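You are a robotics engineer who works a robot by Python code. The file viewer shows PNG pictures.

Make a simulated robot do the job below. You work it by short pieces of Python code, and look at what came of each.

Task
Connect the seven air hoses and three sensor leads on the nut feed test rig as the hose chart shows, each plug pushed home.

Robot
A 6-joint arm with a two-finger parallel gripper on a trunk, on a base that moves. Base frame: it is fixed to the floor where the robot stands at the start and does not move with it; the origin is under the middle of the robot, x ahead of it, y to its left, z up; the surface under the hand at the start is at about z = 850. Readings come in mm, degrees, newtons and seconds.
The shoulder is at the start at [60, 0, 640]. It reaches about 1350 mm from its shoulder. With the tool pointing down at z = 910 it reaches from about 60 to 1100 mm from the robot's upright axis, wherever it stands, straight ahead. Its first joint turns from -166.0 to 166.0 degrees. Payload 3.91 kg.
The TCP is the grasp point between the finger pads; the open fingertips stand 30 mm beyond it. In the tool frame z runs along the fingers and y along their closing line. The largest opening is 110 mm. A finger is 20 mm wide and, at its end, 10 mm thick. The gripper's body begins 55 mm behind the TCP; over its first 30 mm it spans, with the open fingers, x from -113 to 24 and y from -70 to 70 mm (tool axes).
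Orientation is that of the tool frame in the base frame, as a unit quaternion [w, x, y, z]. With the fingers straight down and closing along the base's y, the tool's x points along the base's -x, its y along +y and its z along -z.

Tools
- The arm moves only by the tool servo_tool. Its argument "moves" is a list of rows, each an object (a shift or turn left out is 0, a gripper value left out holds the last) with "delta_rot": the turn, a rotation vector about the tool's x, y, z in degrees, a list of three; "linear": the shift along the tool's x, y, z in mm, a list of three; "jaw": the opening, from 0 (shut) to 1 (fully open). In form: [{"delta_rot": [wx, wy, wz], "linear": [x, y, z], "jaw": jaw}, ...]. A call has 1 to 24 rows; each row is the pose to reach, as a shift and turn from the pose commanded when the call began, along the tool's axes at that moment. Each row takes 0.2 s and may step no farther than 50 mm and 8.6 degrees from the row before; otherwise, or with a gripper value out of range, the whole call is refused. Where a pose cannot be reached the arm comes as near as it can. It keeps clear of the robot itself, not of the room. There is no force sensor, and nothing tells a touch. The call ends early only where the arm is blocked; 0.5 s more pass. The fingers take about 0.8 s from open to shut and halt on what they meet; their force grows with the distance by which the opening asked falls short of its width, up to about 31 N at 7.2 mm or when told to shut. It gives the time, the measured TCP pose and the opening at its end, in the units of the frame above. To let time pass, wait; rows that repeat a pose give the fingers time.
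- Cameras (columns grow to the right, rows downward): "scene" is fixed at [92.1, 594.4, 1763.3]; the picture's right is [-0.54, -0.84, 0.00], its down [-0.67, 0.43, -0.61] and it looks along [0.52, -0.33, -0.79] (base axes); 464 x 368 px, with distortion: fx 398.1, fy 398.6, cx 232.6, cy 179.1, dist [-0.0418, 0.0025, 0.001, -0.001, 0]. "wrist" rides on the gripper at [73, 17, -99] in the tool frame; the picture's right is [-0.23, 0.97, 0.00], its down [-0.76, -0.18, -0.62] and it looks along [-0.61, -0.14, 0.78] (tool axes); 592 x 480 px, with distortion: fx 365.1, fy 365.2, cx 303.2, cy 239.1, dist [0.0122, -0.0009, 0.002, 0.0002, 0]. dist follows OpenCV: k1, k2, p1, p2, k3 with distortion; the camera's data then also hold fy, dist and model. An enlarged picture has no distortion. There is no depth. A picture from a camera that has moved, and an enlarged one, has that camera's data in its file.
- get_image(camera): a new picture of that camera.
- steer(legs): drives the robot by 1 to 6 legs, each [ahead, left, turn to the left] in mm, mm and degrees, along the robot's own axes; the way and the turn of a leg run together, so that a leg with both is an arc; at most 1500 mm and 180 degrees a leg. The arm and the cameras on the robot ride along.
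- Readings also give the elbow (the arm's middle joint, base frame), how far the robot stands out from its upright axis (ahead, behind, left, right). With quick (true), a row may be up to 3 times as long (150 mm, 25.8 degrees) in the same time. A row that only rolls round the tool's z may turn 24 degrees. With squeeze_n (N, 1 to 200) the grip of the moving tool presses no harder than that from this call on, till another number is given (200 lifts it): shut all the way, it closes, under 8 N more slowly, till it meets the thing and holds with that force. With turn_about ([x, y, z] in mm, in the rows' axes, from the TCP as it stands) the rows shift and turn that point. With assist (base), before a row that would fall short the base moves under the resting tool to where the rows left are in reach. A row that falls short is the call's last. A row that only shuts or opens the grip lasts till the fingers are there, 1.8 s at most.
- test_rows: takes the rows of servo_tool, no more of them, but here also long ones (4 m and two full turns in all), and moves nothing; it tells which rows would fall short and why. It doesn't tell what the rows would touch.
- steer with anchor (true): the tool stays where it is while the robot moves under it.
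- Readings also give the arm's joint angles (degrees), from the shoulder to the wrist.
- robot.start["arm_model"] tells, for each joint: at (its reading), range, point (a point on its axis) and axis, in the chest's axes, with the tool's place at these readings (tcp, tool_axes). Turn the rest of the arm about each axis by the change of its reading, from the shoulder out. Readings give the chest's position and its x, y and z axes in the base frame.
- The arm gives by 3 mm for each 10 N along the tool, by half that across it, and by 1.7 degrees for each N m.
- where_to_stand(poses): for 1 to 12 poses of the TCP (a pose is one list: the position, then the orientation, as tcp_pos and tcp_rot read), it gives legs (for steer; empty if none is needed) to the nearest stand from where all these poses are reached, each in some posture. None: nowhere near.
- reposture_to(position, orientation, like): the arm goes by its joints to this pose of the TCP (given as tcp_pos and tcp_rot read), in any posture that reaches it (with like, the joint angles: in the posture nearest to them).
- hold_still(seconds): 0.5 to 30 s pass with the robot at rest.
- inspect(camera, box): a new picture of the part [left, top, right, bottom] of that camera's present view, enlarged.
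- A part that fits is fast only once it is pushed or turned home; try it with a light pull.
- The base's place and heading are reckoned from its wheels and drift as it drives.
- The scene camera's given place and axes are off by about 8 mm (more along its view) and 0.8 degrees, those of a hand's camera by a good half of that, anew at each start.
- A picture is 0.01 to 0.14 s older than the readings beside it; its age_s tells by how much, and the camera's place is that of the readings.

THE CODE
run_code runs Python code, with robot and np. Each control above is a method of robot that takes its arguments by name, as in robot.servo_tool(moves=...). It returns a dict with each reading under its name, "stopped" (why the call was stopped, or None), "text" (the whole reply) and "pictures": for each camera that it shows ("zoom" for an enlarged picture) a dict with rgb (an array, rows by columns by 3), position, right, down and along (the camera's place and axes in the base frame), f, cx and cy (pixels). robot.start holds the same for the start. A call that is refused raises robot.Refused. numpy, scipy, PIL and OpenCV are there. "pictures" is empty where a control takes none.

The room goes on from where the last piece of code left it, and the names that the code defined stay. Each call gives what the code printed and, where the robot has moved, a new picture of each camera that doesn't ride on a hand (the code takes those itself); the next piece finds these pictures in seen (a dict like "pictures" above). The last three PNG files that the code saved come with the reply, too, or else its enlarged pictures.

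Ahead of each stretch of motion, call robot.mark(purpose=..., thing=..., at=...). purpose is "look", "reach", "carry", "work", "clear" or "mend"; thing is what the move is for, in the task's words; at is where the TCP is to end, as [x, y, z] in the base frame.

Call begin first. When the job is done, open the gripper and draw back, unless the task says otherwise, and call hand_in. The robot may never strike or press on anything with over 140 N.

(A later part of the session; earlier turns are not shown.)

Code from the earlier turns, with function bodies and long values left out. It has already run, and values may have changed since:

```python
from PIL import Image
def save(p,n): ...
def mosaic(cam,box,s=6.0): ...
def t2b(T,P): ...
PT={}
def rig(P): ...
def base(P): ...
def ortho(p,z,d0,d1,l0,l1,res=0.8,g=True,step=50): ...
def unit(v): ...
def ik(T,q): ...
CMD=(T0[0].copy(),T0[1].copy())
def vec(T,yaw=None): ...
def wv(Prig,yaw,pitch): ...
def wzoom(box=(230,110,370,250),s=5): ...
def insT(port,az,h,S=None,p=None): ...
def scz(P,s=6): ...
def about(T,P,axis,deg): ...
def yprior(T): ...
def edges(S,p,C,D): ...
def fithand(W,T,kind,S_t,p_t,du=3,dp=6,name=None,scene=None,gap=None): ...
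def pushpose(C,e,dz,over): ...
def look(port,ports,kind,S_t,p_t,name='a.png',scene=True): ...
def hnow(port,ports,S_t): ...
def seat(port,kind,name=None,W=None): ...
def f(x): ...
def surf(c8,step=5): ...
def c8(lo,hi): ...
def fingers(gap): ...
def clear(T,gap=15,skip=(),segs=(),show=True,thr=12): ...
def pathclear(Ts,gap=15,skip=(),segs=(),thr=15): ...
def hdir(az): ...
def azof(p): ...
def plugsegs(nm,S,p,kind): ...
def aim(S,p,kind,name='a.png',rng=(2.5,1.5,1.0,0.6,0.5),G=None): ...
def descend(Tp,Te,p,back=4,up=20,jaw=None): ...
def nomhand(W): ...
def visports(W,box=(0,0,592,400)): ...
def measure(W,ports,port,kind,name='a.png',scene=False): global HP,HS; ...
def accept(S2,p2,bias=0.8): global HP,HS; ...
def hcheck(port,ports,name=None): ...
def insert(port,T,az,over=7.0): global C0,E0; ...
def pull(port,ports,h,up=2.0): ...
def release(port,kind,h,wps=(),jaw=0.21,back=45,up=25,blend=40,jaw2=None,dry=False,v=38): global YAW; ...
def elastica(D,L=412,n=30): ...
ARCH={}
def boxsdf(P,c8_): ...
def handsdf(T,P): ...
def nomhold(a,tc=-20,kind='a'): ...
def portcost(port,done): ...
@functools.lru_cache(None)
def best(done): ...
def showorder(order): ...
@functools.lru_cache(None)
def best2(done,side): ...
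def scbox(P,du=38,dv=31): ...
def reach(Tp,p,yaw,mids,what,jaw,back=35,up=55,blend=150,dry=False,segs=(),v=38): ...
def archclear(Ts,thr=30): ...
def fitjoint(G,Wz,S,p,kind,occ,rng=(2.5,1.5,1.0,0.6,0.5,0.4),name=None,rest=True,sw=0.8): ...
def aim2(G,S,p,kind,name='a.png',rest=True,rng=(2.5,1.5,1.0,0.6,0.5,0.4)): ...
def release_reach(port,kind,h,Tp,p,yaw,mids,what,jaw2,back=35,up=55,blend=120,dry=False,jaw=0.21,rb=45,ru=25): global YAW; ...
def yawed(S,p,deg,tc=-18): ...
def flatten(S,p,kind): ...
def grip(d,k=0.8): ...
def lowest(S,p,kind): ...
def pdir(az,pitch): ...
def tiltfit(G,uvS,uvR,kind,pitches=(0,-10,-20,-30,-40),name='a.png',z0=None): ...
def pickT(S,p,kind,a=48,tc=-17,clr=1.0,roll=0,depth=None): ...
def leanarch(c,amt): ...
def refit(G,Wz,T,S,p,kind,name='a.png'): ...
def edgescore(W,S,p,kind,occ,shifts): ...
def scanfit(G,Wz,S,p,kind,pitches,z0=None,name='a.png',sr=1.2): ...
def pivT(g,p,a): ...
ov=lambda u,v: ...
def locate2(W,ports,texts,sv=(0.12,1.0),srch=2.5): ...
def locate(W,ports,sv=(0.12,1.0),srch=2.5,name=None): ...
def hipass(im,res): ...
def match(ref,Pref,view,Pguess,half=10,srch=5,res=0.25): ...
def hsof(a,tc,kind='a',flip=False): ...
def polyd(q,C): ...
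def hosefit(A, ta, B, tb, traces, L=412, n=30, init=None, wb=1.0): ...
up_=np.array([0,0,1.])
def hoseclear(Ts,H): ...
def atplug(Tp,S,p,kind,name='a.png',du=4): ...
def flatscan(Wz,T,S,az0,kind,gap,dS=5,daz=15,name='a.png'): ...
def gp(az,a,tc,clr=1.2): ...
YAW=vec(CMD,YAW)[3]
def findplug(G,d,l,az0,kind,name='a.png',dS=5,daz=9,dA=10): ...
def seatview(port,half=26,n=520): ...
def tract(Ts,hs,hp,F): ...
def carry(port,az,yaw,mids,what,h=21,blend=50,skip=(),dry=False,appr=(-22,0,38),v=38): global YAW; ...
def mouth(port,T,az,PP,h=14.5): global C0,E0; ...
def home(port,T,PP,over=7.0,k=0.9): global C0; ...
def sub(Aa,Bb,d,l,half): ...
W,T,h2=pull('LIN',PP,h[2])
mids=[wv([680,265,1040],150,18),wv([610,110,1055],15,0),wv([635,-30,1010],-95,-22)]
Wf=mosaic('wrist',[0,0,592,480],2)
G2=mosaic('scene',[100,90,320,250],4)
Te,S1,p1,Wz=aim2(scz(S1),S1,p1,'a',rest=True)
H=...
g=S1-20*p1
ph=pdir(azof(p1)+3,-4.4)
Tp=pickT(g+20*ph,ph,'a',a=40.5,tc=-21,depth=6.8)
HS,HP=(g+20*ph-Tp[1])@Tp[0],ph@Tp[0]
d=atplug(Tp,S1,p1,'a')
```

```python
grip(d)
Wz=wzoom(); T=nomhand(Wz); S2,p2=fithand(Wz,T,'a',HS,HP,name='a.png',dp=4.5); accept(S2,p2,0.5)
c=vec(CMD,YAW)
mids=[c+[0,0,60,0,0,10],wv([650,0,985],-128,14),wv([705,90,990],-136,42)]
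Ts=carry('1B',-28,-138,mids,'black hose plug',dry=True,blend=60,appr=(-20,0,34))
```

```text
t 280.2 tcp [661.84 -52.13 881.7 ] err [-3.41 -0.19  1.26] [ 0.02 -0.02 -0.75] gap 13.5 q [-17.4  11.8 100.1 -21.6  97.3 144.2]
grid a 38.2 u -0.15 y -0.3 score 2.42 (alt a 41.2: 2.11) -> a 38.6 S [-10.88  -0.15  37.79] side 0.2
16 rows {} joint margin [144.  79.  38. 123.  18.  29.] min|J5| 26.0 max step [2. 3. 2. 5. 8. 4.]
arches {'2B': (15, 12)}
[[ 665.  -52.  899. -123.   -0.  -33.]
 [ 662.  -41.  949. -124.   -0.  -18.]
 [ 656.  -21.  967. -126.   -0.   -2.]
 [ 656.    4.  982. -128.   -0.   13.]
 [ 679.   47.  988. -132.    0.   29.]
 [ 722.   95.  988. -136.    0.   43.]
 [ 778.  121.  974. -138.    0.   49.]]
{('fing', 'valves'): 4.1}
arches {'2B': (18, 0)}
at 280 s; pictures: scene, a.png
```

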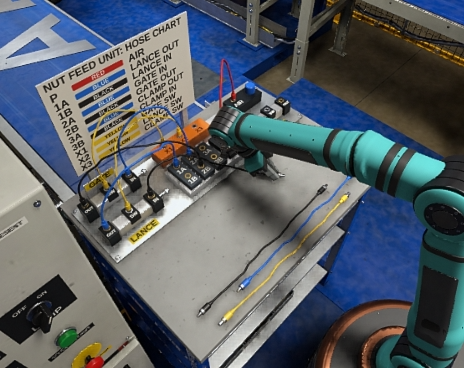

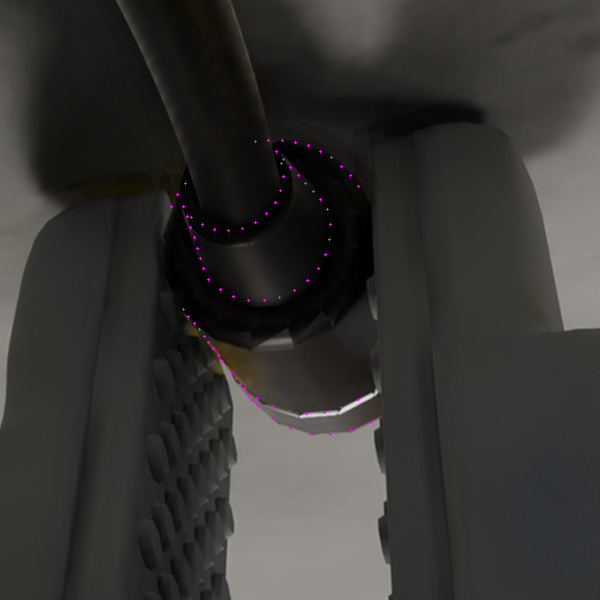

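```python
accept(S2,p2,1.4)
W,PP=carry('1B',-28,-138,mids,'black hose plug',blend=60,appr=(-20,0,34))
Gf2=mosaic('scene',[70,70,290,270],4); save(Gf2,'w.png')
```

```text
16 rows {} joint margin [144.  79.  38. 125.  18.  29.] min|J5| 27.0 max step [2. 3. 2. 5. 8. 3.]
arches {'2B': (15, 12)}
t 283.9 tcp [785.34 126.83 951.  ] err [-1.8   0.21  0.57] [-0.13  0.03 -0.54] gap 13.5 q [-20.6   1.3 109.1  37.6  26.2 131.6]
{'3A': 10.3}
at 284 s; pictures: scene, b.png, w.png
```

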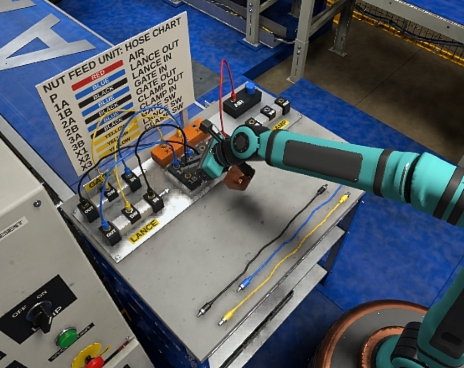

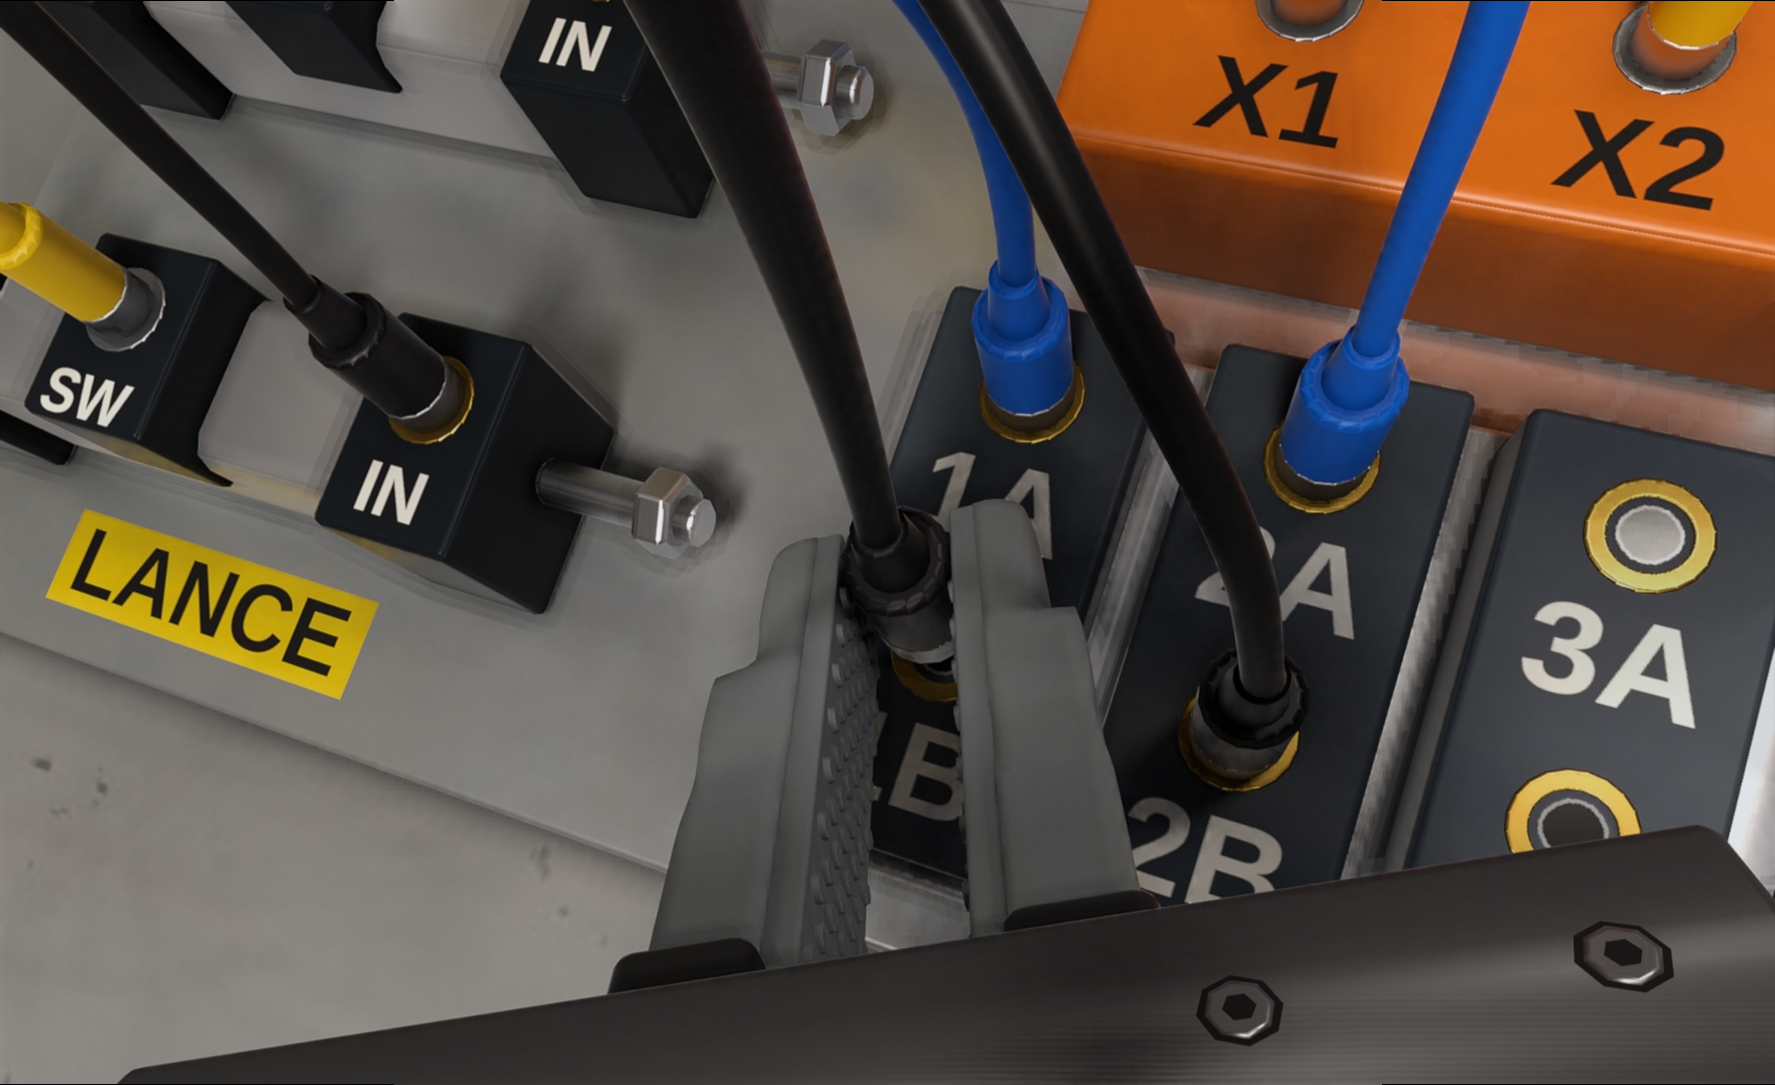

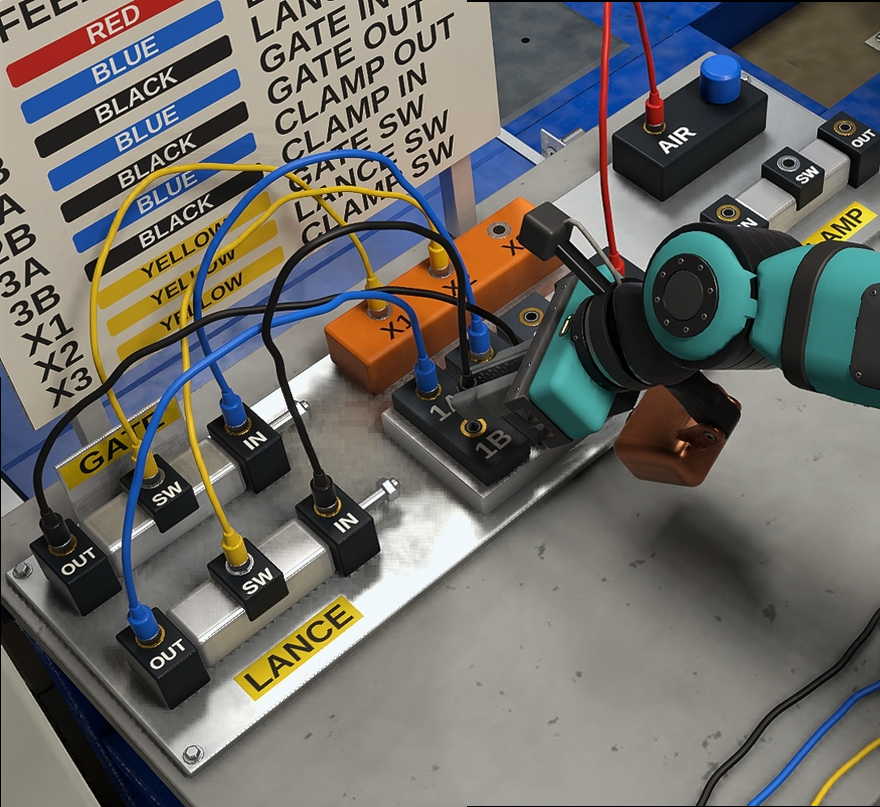

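```python
PP={'3A':10.3,'a3':(832,37,0,11),'x1':(915,111,0,10),'li':(803,250,0,7),'b':(784,131,0,6)}
T,S2,p2,Wz=measure(W,PP,'1B','a')
```

```text
dv [ 0.    0.07  0.05  0.35 -0.18  0.17] {'3A': (12.15, 0.03), 'a3': (0.99, 0.23), 'x1': (0.99, 0.22), 'li': (0.99, 0.15), 'b': (0.84, 0.11)}
off [-3.4  -0.34 -0.12] [-0.13 -0.26 -0.45] nominal a 40.0 [-10.88  -0.15  37.79]
grid a 38.5 u 0.25 y 0.0 score 2.36 (alt a 35.5: 2.05) -> a 38.5 S [-10.67  -0.07  37.33] side -0.2
tip rel port: nominal [-0.32 -0.59  7.94] fit [-0.78 -0.88  8.41] tilt [-1.17 -0.67]
at 284 s; pictures: a.png
```

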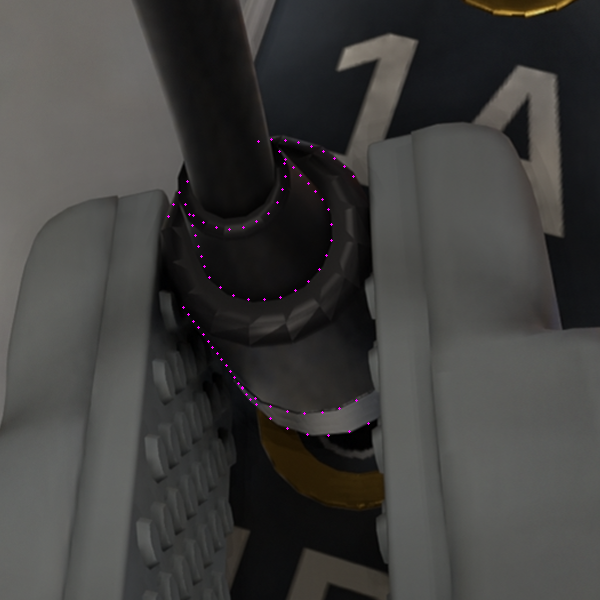

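```python
accept(S2,p2,bias=0.8); PP={'3A':10.3,'a3':(832,37,0,11),'li':(803,250,0,7),'b':(784,131,0,6),'ls':(804,320,6,7)}
W,T,h=mouth('1B',T,-28,PP)
tip=rig(t2b(T,HS+12*HP)-PT['1B'])
if np.hypot(*tip[:2])<1.8 and 0<tip[2]<5 and np.abs(W['dv'][3:]).max()<2.5: W,T,h=home('1B',T,PP)
```

```text
{('fing', 'valves'): 3.7}
t 284.7 tcp [786.16 127.25 944.5 ] err [-1.3   0.15  0.19] [-0.05 -0.15 -0.47] gap 13.5 q [-20.5   1.4 109.8  40.3  25.3 129. ]
dv [ 0.    0.02  0.12  0.22 -0.25 -0.46] {'3A': (14.5, 0.05), 'a3': (0.99, 0.2), 'li': (0.99, 0.05), 'b': (0.79, 0.12), 'ls': (0.98, 0.15)}
  h [ 0.2  -0.6  14.65] defl [-3.21 -0.96  0.02] [-0.12 -0.28 -0.4 ]
tip [ 0.21 -0.6   2.65]
t 286.4 tcp [785.72 128.38 927.7 ] err [-3.24 -0.14  5.01] [ 0.28 -0.75 -0.49] gap 13.4 q [-20.5   1.9 111.3  44.2  23.6 125. ]
no match a3 0.0
no match b 0.0
no match ls 0.0
dv [ 0.1   0.13 -1.43 -3.54 -1.46  1.56] {'3A': (27.42, 0.05), 'li': (0.99, 0.27)}
  h [-3.92 -2.18  0.77] defl [-9.31 -3.66  7.56] [ 0.23 -0.71 -1.86]
at 286 s; pictures: scene, w.png
```

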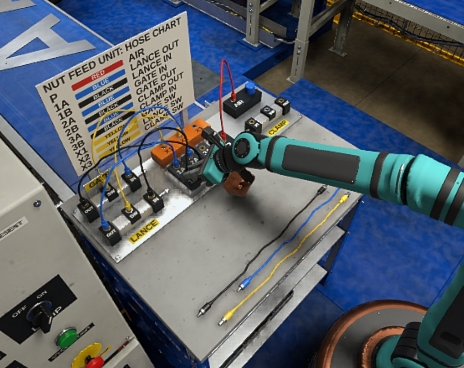

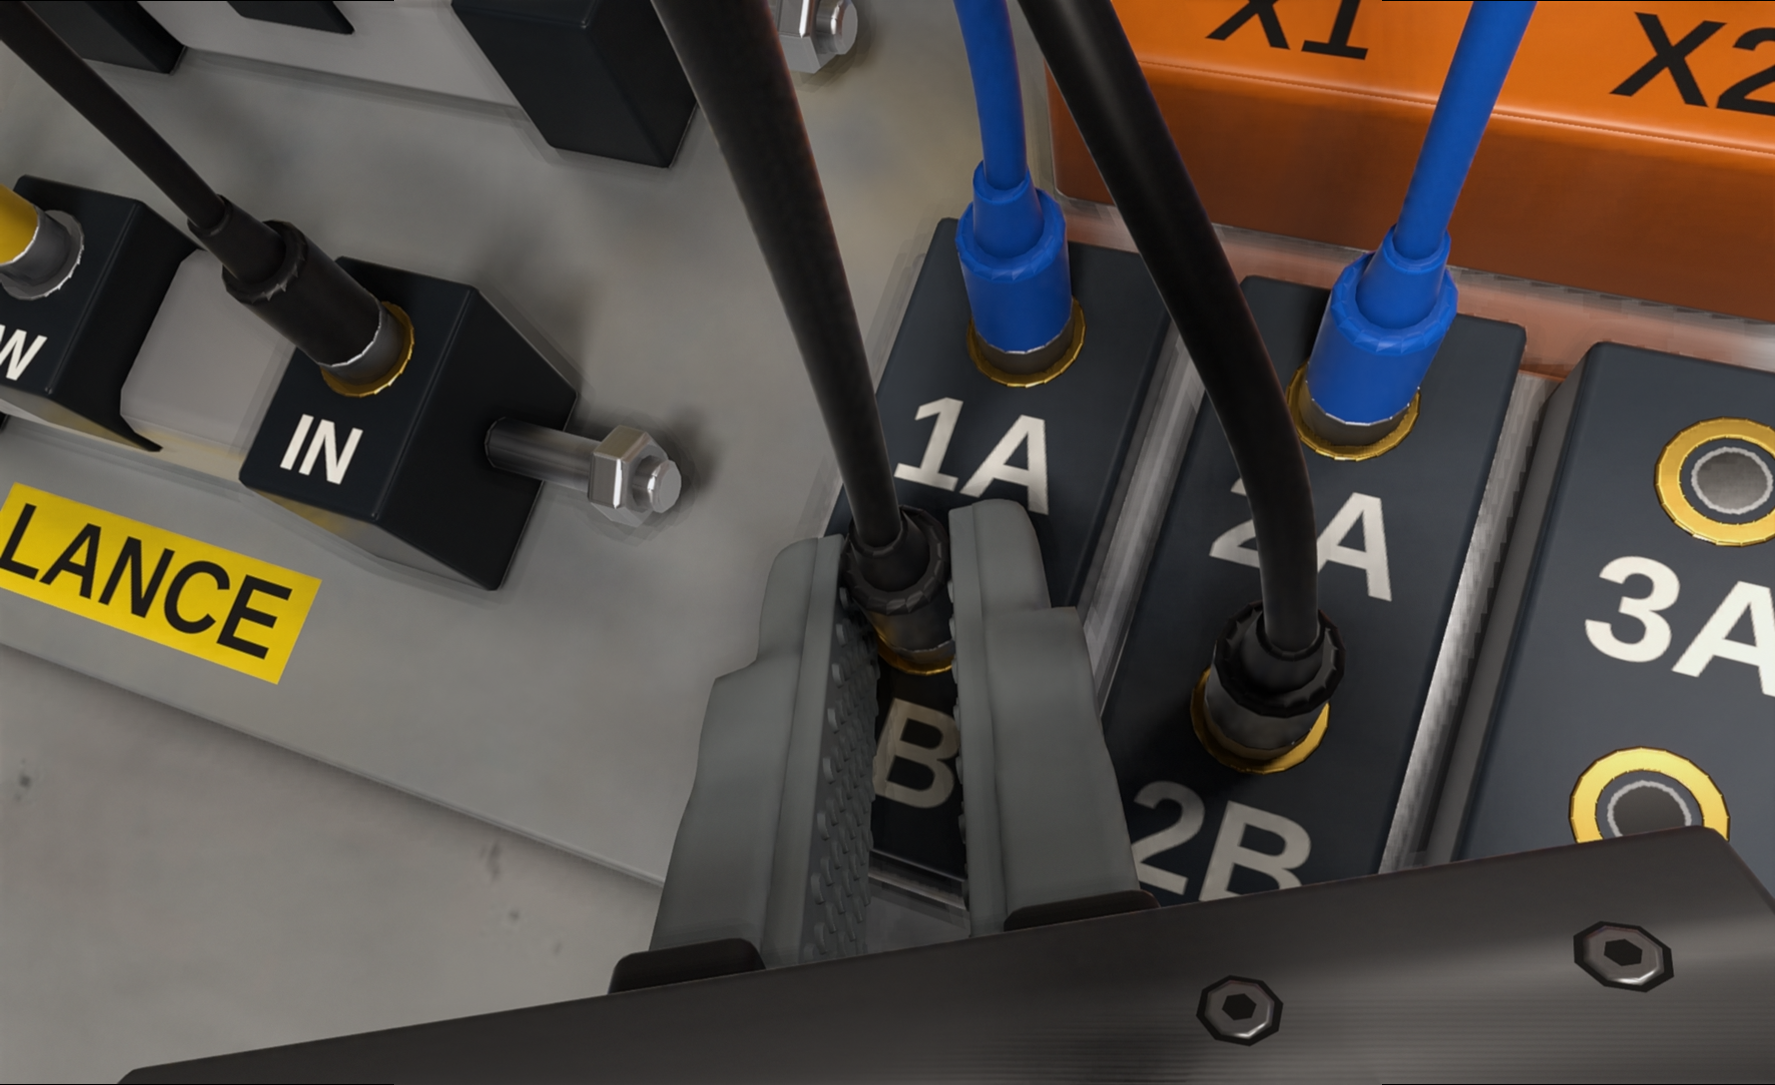

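```python
PP={'a1':(832,137,0,10),'li':(803,250,0,7),'t3':(832,46,0,7),'a2':(832,79,0,6),'b':(784,131,0,5)}
W,T,h=hcheck('1B',PP); clear(T,14,thr=10)
Wz=wzoom(); Wz['dv']=W['dv']; S2,p2=fithand(Wz,T,'a',HS,HP,du=2,dp=3,name='a.png')
Image.fromarray(np.hstack([seatview(k) for k in ('1B','LIN')])).save('b.png')
```

```text
dv [ 0.06  0.    0.03  0.42  0.63 -0.22] {'a1': (0.96, 0.03), 'li': (0.99, 0.08), 't3': (0.99, 0.02), 'a2': (0.98, 0.04), 'b': (0.86, 0.11)}
  h [-0.32 -0.29 -0.97] defl [-5.51 -2.24  5.79] [ 0.18 -0.83 -0.39]
{('fing', 'valves'): 3.6}
grid a 37.8 u 0.25 y 0.0 score 2.12 (alt a 40.8: 1.84) -> a 38.4 S [-10.3   -0.12  37.01] side -0.4
at 286 s; pictures: w.png, a.png, b.png
```

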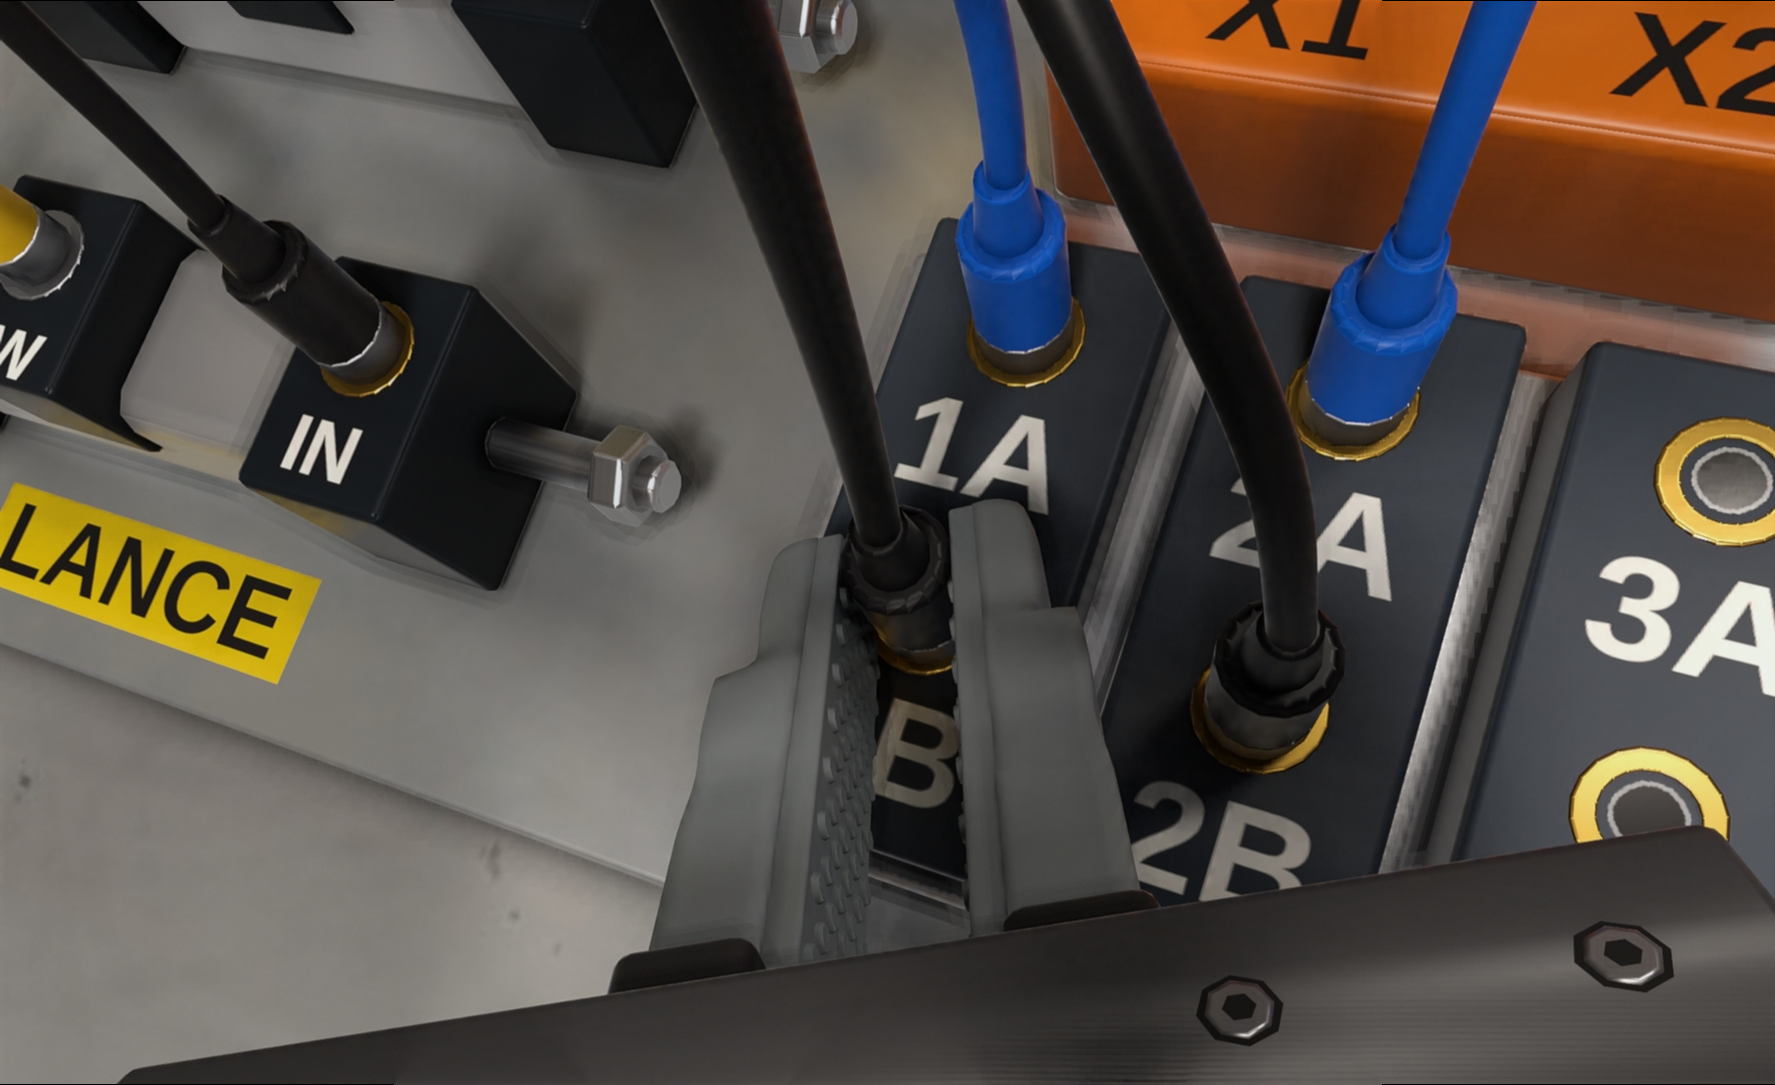

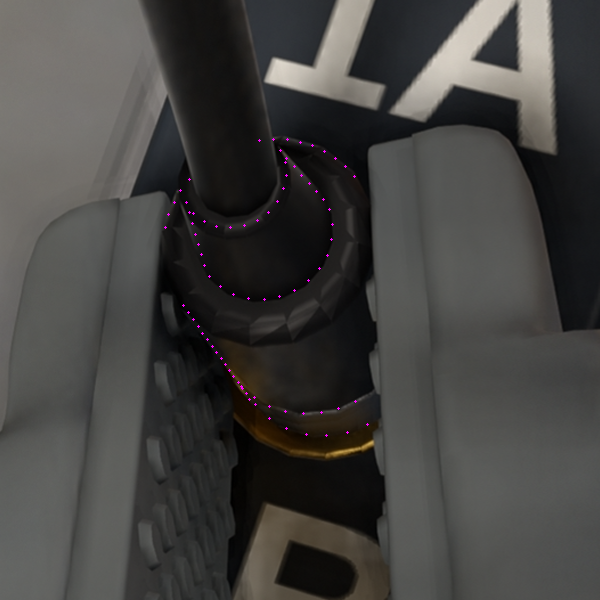

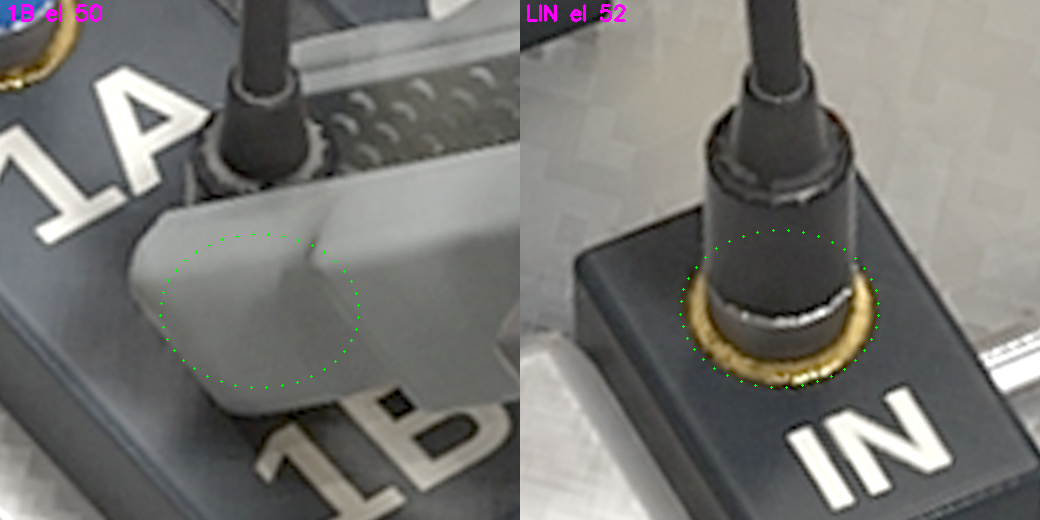

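```python
W,T,h2=pull('1B',PP,h[2])
G=mosaic('scene',[190,150,380,335],5); save(G,'a.png'); o=ortho(G,855,425,600,-290,400,0.4,step=20); (o if hasattr(o,'save') else Image.fromarray(o)).save('b.png')
```

```text
t 287.0 tcp [786.18 128.58 927.8 ] err [-0.64  1.2  -2.92] [ 0.09 -0.05 -0.5 ] gap 13.5 q [-20.5   1.9 111.   42.7  24.2 126.5]
dv [ 0.1   0.07 -0.07 -0.49 -0.35 -0.47] {'a1': (0.96, 0.07), 'li': (0.99, 0.16), 't3': (1.0, 0.09), 'a2': (0.98, 0.05), 'b': (0.87, 0.14)}
  h [-0.24 -0.23 -1.04] defl [-2.95 -0.96 -2.07] [-0.02 -0.24 -0.33]
at 287 s; pictures: scene, w.png, a.png, b.png
```

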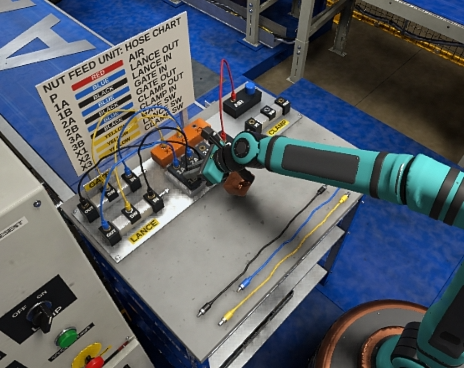

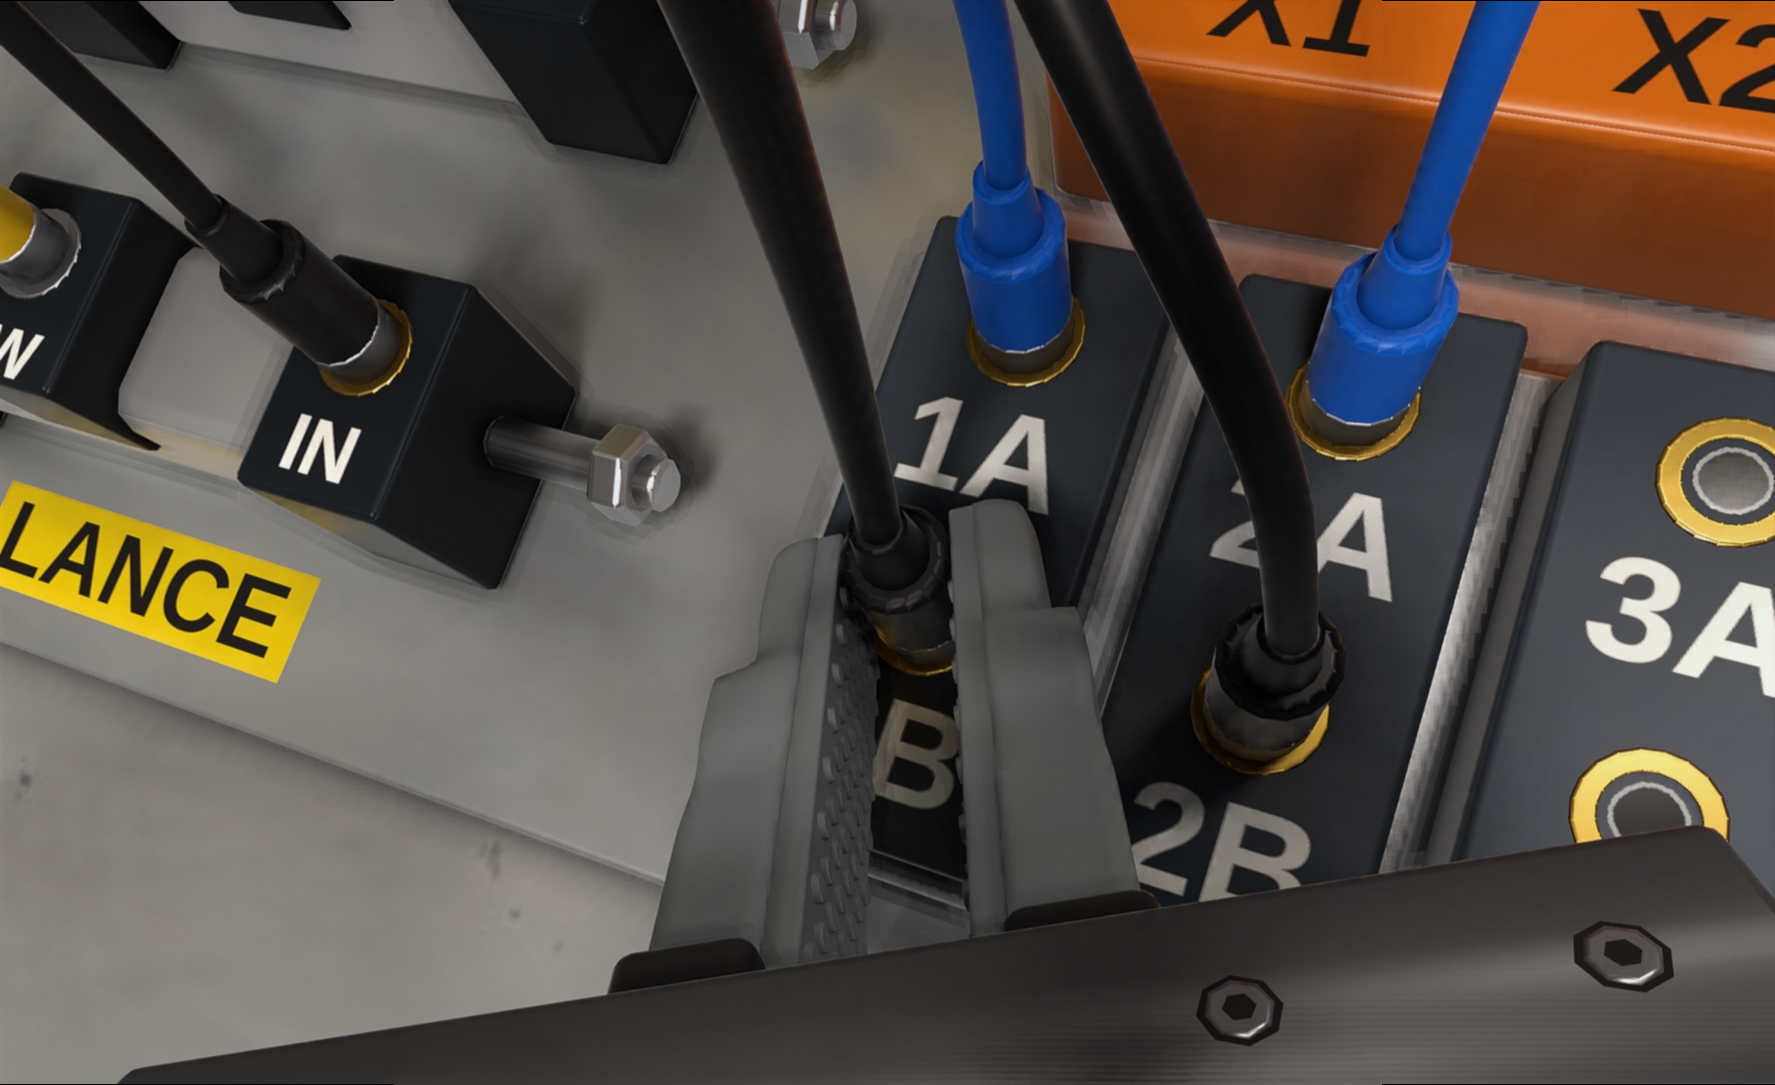

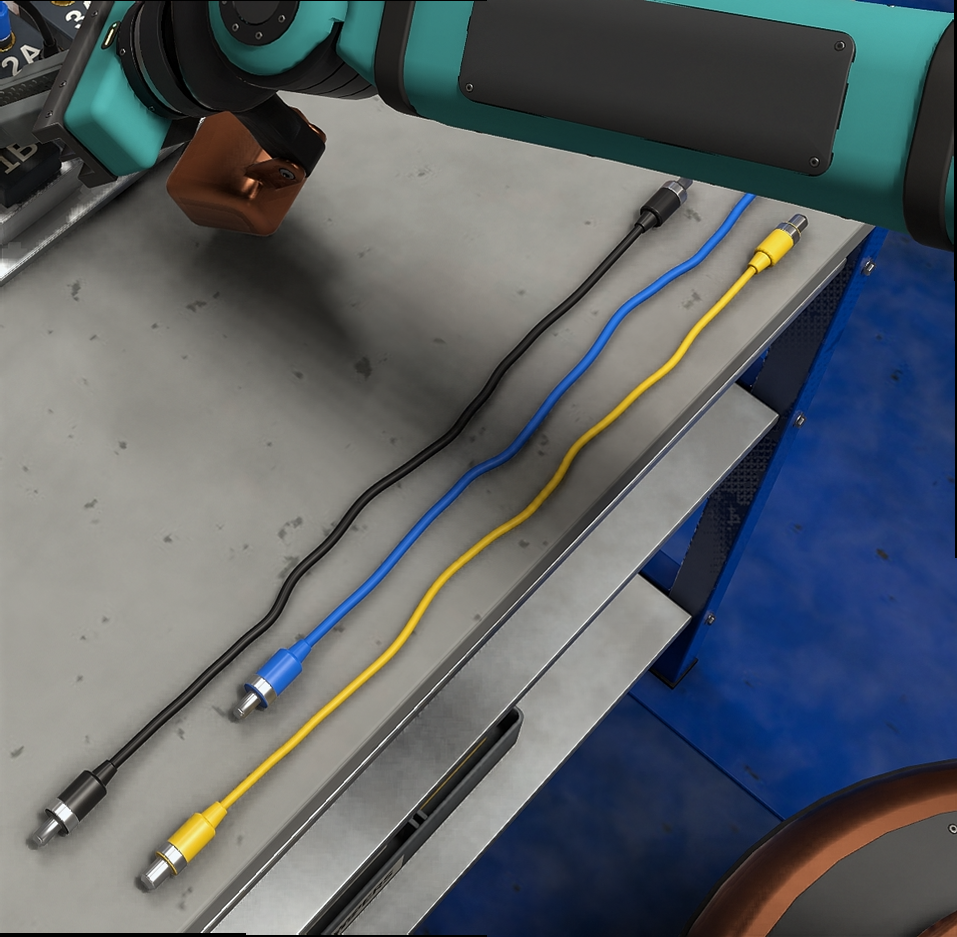

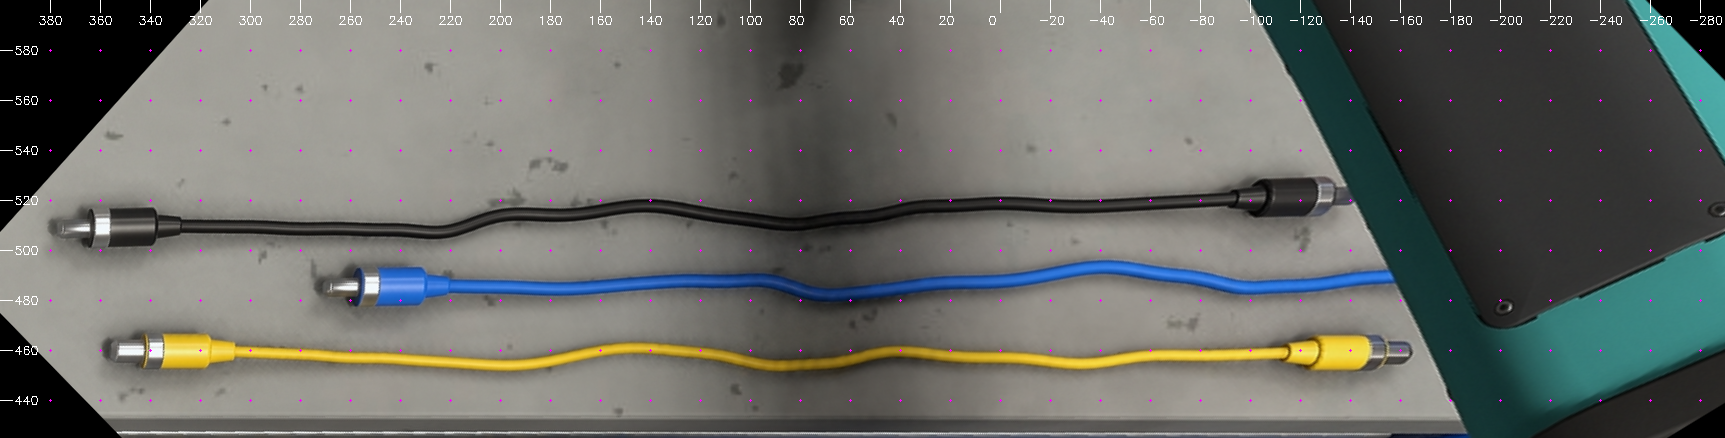

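```python
G=scz(base([459,-149,857])); S1,p1=findplug(G,459,-149,-90,'y')
ARCH['1B']=hosefit(PT['1B']+[0,0,36],up_,PT['LIN']+[0,0,36],up_,[(Gf2,[(313,450),(290,390),(268,335),(275,285),(300,250),(345,230),(395,227),(440,240)])]); print(rig(ARCH['1B']).round()[::3].tolist())
AG,TC=46,-20.5; Tp=pickT(S1,p1,'y',a=AG,tc=TC); hs,hp=hsof(AG,TC,'y')
mids=[wv([670,70,1020],-125,28),wv([510,-30,990],-90,-22)]
release_reach('1B','a',h2[2],Tp,p1,-76,mids,'',0.19,back=25,up=50,dry=True)
print(ik(Tp,np.array([-20,-10,130,-50,70,110.])).round())
for az in (-30,-40,-50): Tt=insT('CSW',az,0,hs,hp); print('CSW',az,ik(Tt,np.array([0,10,100,40,40,100.])).round(),end=' '); clear(Tt,14,thr=14); archclear([Tt],40)
```

```text
plug (score 1.73) [ 458.69 -149.14  856.45] az -89.8
cost 66.0
[[804.0, 137.0, 934.0], [804.0, 131.0, 975.0], [806.0, 125.0, 1015.0], [812.0, 129.0, 1056.0], [823.0, 153.0, 1087.0], [837.0, 188.0, 1100.0], [847.0, 225.0, 1088.0], [845.0, 247.0, 1055.0], [836.0, 251.0, 1015.0], [827.0, 250.0, 975.0], [823.0, 251.0, 934.0]]
17 rows {('fing', 'plug 2B'): (12.2, 0)} joint margin [140.  68.  20. 119.  27.  37.] min|J5| 26.0 max step [ 1.  3.  5.  7. 10.  3.]
arches {}
[[ 778.  123.  945. -138.   -0.   51.]
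 [ 705.   87. 1004. -130.   -0.   37.]
 [ 634.   47. 1012. -117.   -0.   17.]
 [ 569.    7. 1001. -103.    0.   -3.]
 [ 510.  -36.  980.  -89.    0.  -24.]
 [ 467.  -82.  935.  -78.    0.  -43.]]
[-21. -15. 131. -47.  77. 114.]
CSW -30 [ 11.  10.  98.  46.  53. 103.] {('fing', 'csw'): 6.1, ('fing', 'clamp'): 12.0}
arches {}
CSW -40 [12. 12. 95. 47. 61. 95.] {('fing', 'csw'): 6.1, ('fing', 'clamp'): 12.0}
arches {}
CSW -50 [13. 15. 92. 46. 69. 87.] {('fing', 'csw'): 6.1, ('fing', 'clamp'): 12.0}
arches {}
at 287 s; pictures: a.png
```

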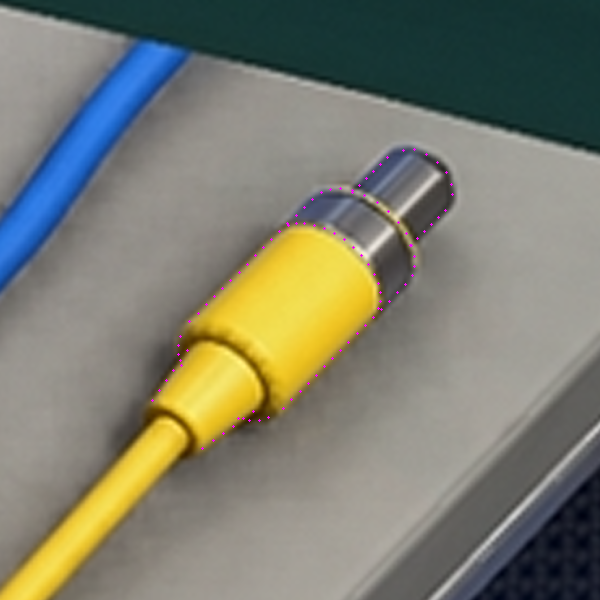

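```python
release_reach('1B','a',h2[2],Tp,p1,-76,mids,'right plug of the last yellow lead (for CLAMP SW)',0.19,back=25,up=50)
Image.fromarray(np.hstack([seatview(k) for k in ('1B','LIN','2B')])).save('b.png')
Te,S1,p1,Wz=aim2(G,S1,p1,'y',rest=True)
Gf2=mosaic('scene',[50,40,290,270],4); save(Gf2,'w.png')
```

```text
17 rows {('fing', 'plug 2B'): (12.2, 0)} joint margin [140.  68.  20. 119.  27.  37.] min|J5| 26.0 max step [ 1.  3.  5.  7. 10.  3.]
arches {}
t 292.7 tcp [458.57 -85.88 928.7 ] err [-3.14  3.13  0.92] [ 0.05 -0.15 -0.25] gap 20.6 q [-24.6 -16.3 127.  -45.2  83.4 112.8]
plug [ 458.69 -149.08  856.88] az -89.8 pitch 1.0 cam shift [-0.91  0.19 -0.36] off [-4.61  1.68  0.87]
at 293 s; pictures: scene, b.png, a.png, w.png
```

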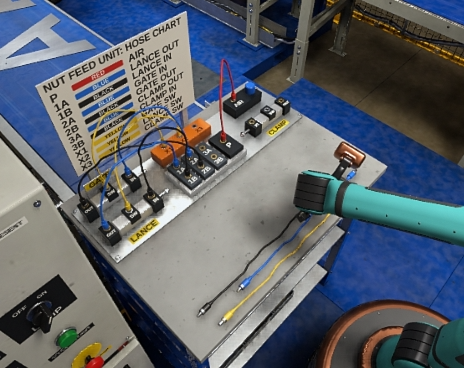

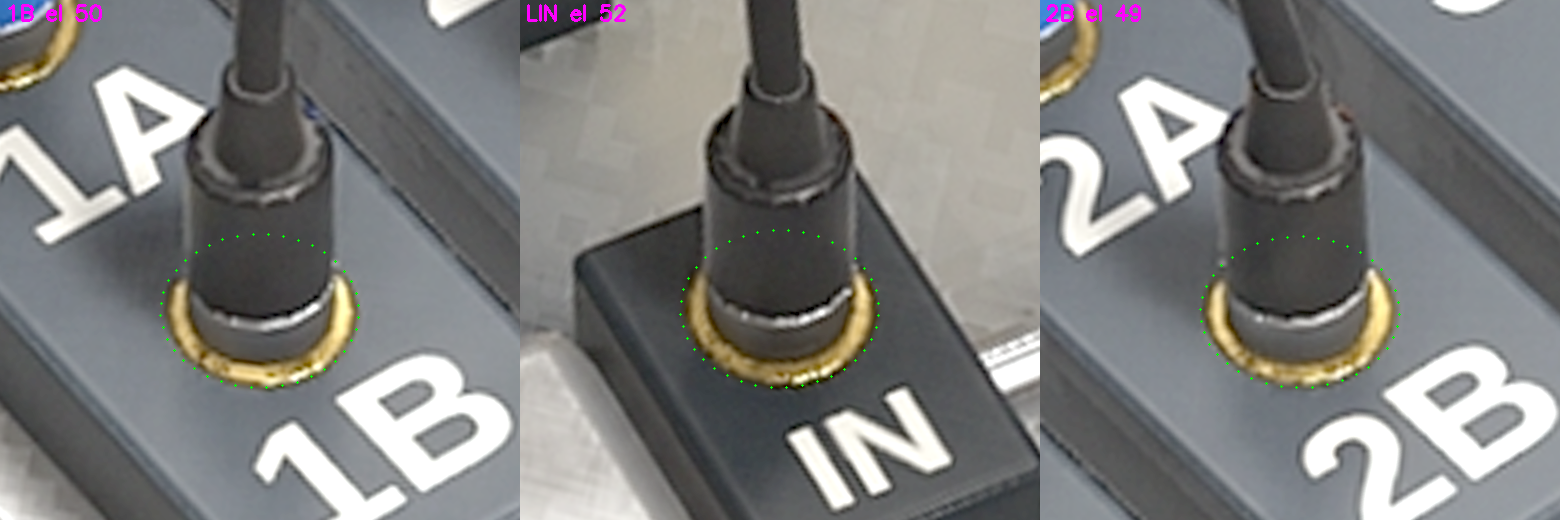

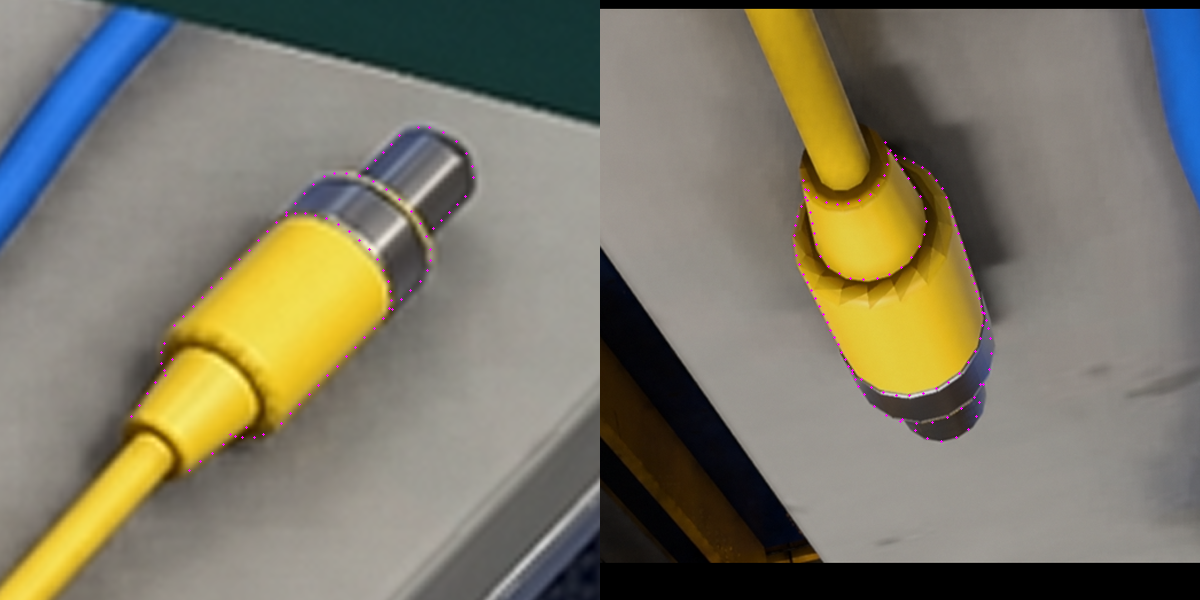

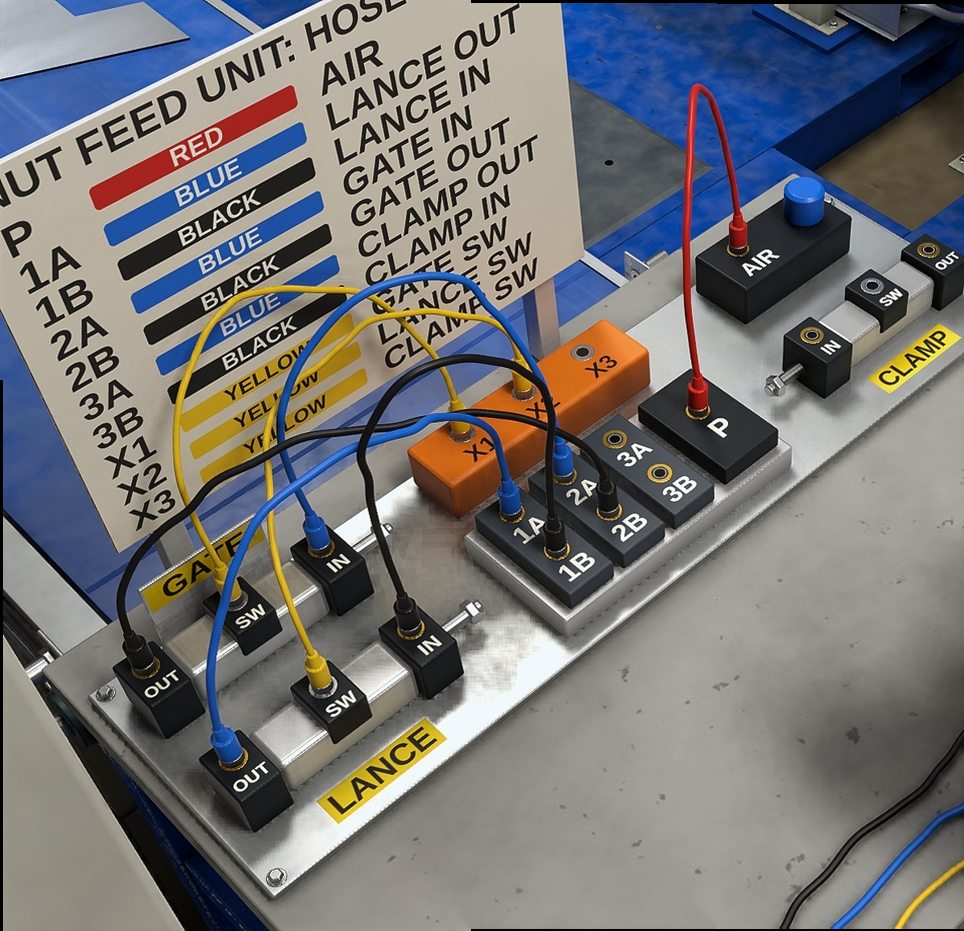

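```python
p1=unit([p1[0],p1[1],0]); S1[2]=856.5; Tp=pickT(S1,p1,'y',a=AG,tc=TC); HS,HP=(S1-Tp[1])@Tp[0],p1@Tp[0]
descend(Tp,Te,p1); d=atplug(Tp,S1,p1,'y',name='b.png')
def tract2(Ts,hs,hp,F):
    out=[]
    for i in range(1,len(Ts)+1): out.append(tract(Ts[:i],hs,hp,F)[0].astype(int).tolist())
    print(out, tract(Ts,hs,hp,F)[1])
if np.linalg.norm(d)<2.2:
    grip(d); Wz=wzoom(); T=nomhand(Wz); S2,p2=fithand(Wz,T,'y',HS,HP,name='a.png',dp=3); accept(S2,p2,0.5)
    c=vec(CMD,YAW)
    for m in ([560,-200,990],[530,-250,990]):
        mids=[c+[0,0,65,0,0,10],wv(m,-88,-2),wv([740,-255,995],-110,36)]
        Ts=carry('CSW',-48,-118,mids,'yellow plug',dry=True,blend=70,appr=(-20,0,32)); tract2(Ts,HS,HP,[459,343])
```

```text
t 294.1 tcp [ 459.   -112.15  877.3 ] err [-4.41  3.48 -0.66] [ 0.28 -0.25 -0.67] gap 20.6 q [-20.8 -14.8 131.3 -47.   76.8 114.6]
score 2.80 plug is off by (side, up) 0.16 -0.04 dir [-0.4   0.65 -0.4 ]
t 294.7 tcp [ 460.62 -112.24  880.  ] err [-2.91  3.38  2.07] [ 0.25 -0.22 -0.59] gap 12.3 q [-20.9 -14.8 131.3 -47.   76.9 114.6]
grid a 44.5 u -0.60 y 0.0 score 2.76 (alt a 47.5: 2.21) -> a 45.0 S [-8.89  0.06 40.04] side 0.1
17 rows {} joint margin [145.  67.  18. 117.  33.  62.] min|J5| 68.0 max step [5. 3. 5. 8. 4. 7.]
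arches {}
[[ 464. -116.  896.  -76.   -0.  -43.]
 [ 484. -134.  952.  -79.   -0.  -29.]
 [ 527. -171.  974.  -84.   -0.  -14.]
 [ 576. -203.  989.  -90.   -0.    1.]
 [ 640. -225.  992.  -98.    0.   15.]
 [ 706. -244.  994. -106.    0.   29.]
 [ 779. -251.  992. -116.    0.   40.]
 [ 810. -234.  972. -118.    0.   44.]]
{('fing', 'csw'): 4.9, ('fing', 'clamp'): 10.8}
arches {}
[[459, 328], [459, 322], [460, 305], [462, 283], [465, 260], [469, 236], [475, 213], [481, 191], [490, 168], [502, 143], [517, 116], [536, 88], [553, 66], [561, 57], [561, 57], [561, 57], [561, 57]] 46
17 rows {} joint margin [145.  67.  18. 117.  32.  62.] min|J5| 68.0 max step [7. 4. 5. 8. 4. 8.]
arches {}
[[ 464. -116.  897.  -76.   -0.  -43.]
 [ 478. -146.  953.  -79.   -0.  -29.]
 [ 508. -206.  974.  -84.   -0.  -13.]
 [ 554. -247.  989.  -90.   -0.    2.]
 [ 627. -252.  992.  -98.    0.   16.]
 [ 703. -254.  994. -106.    0.   29.]
 [ 778. -251.  992. -115.    0.   40.]
 [ 810. -234.  972. -118.    0.   44.]]
{('fing', 'csw'): 4.9, ('fing', 'clamp'): 10.8}
arches {}
[[459, 328], [459, 320], [460, 293], [462, 261], [465, 227], [469, 196], [473, 173], [477, 158], [483, 142], [492, 123], [506, 101], [522, 77], [540, 56], [550, 46], [550, 46], [550, 46], [550, 46]] 44
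at 295 s; pictures: scene, b.png, a.png
```

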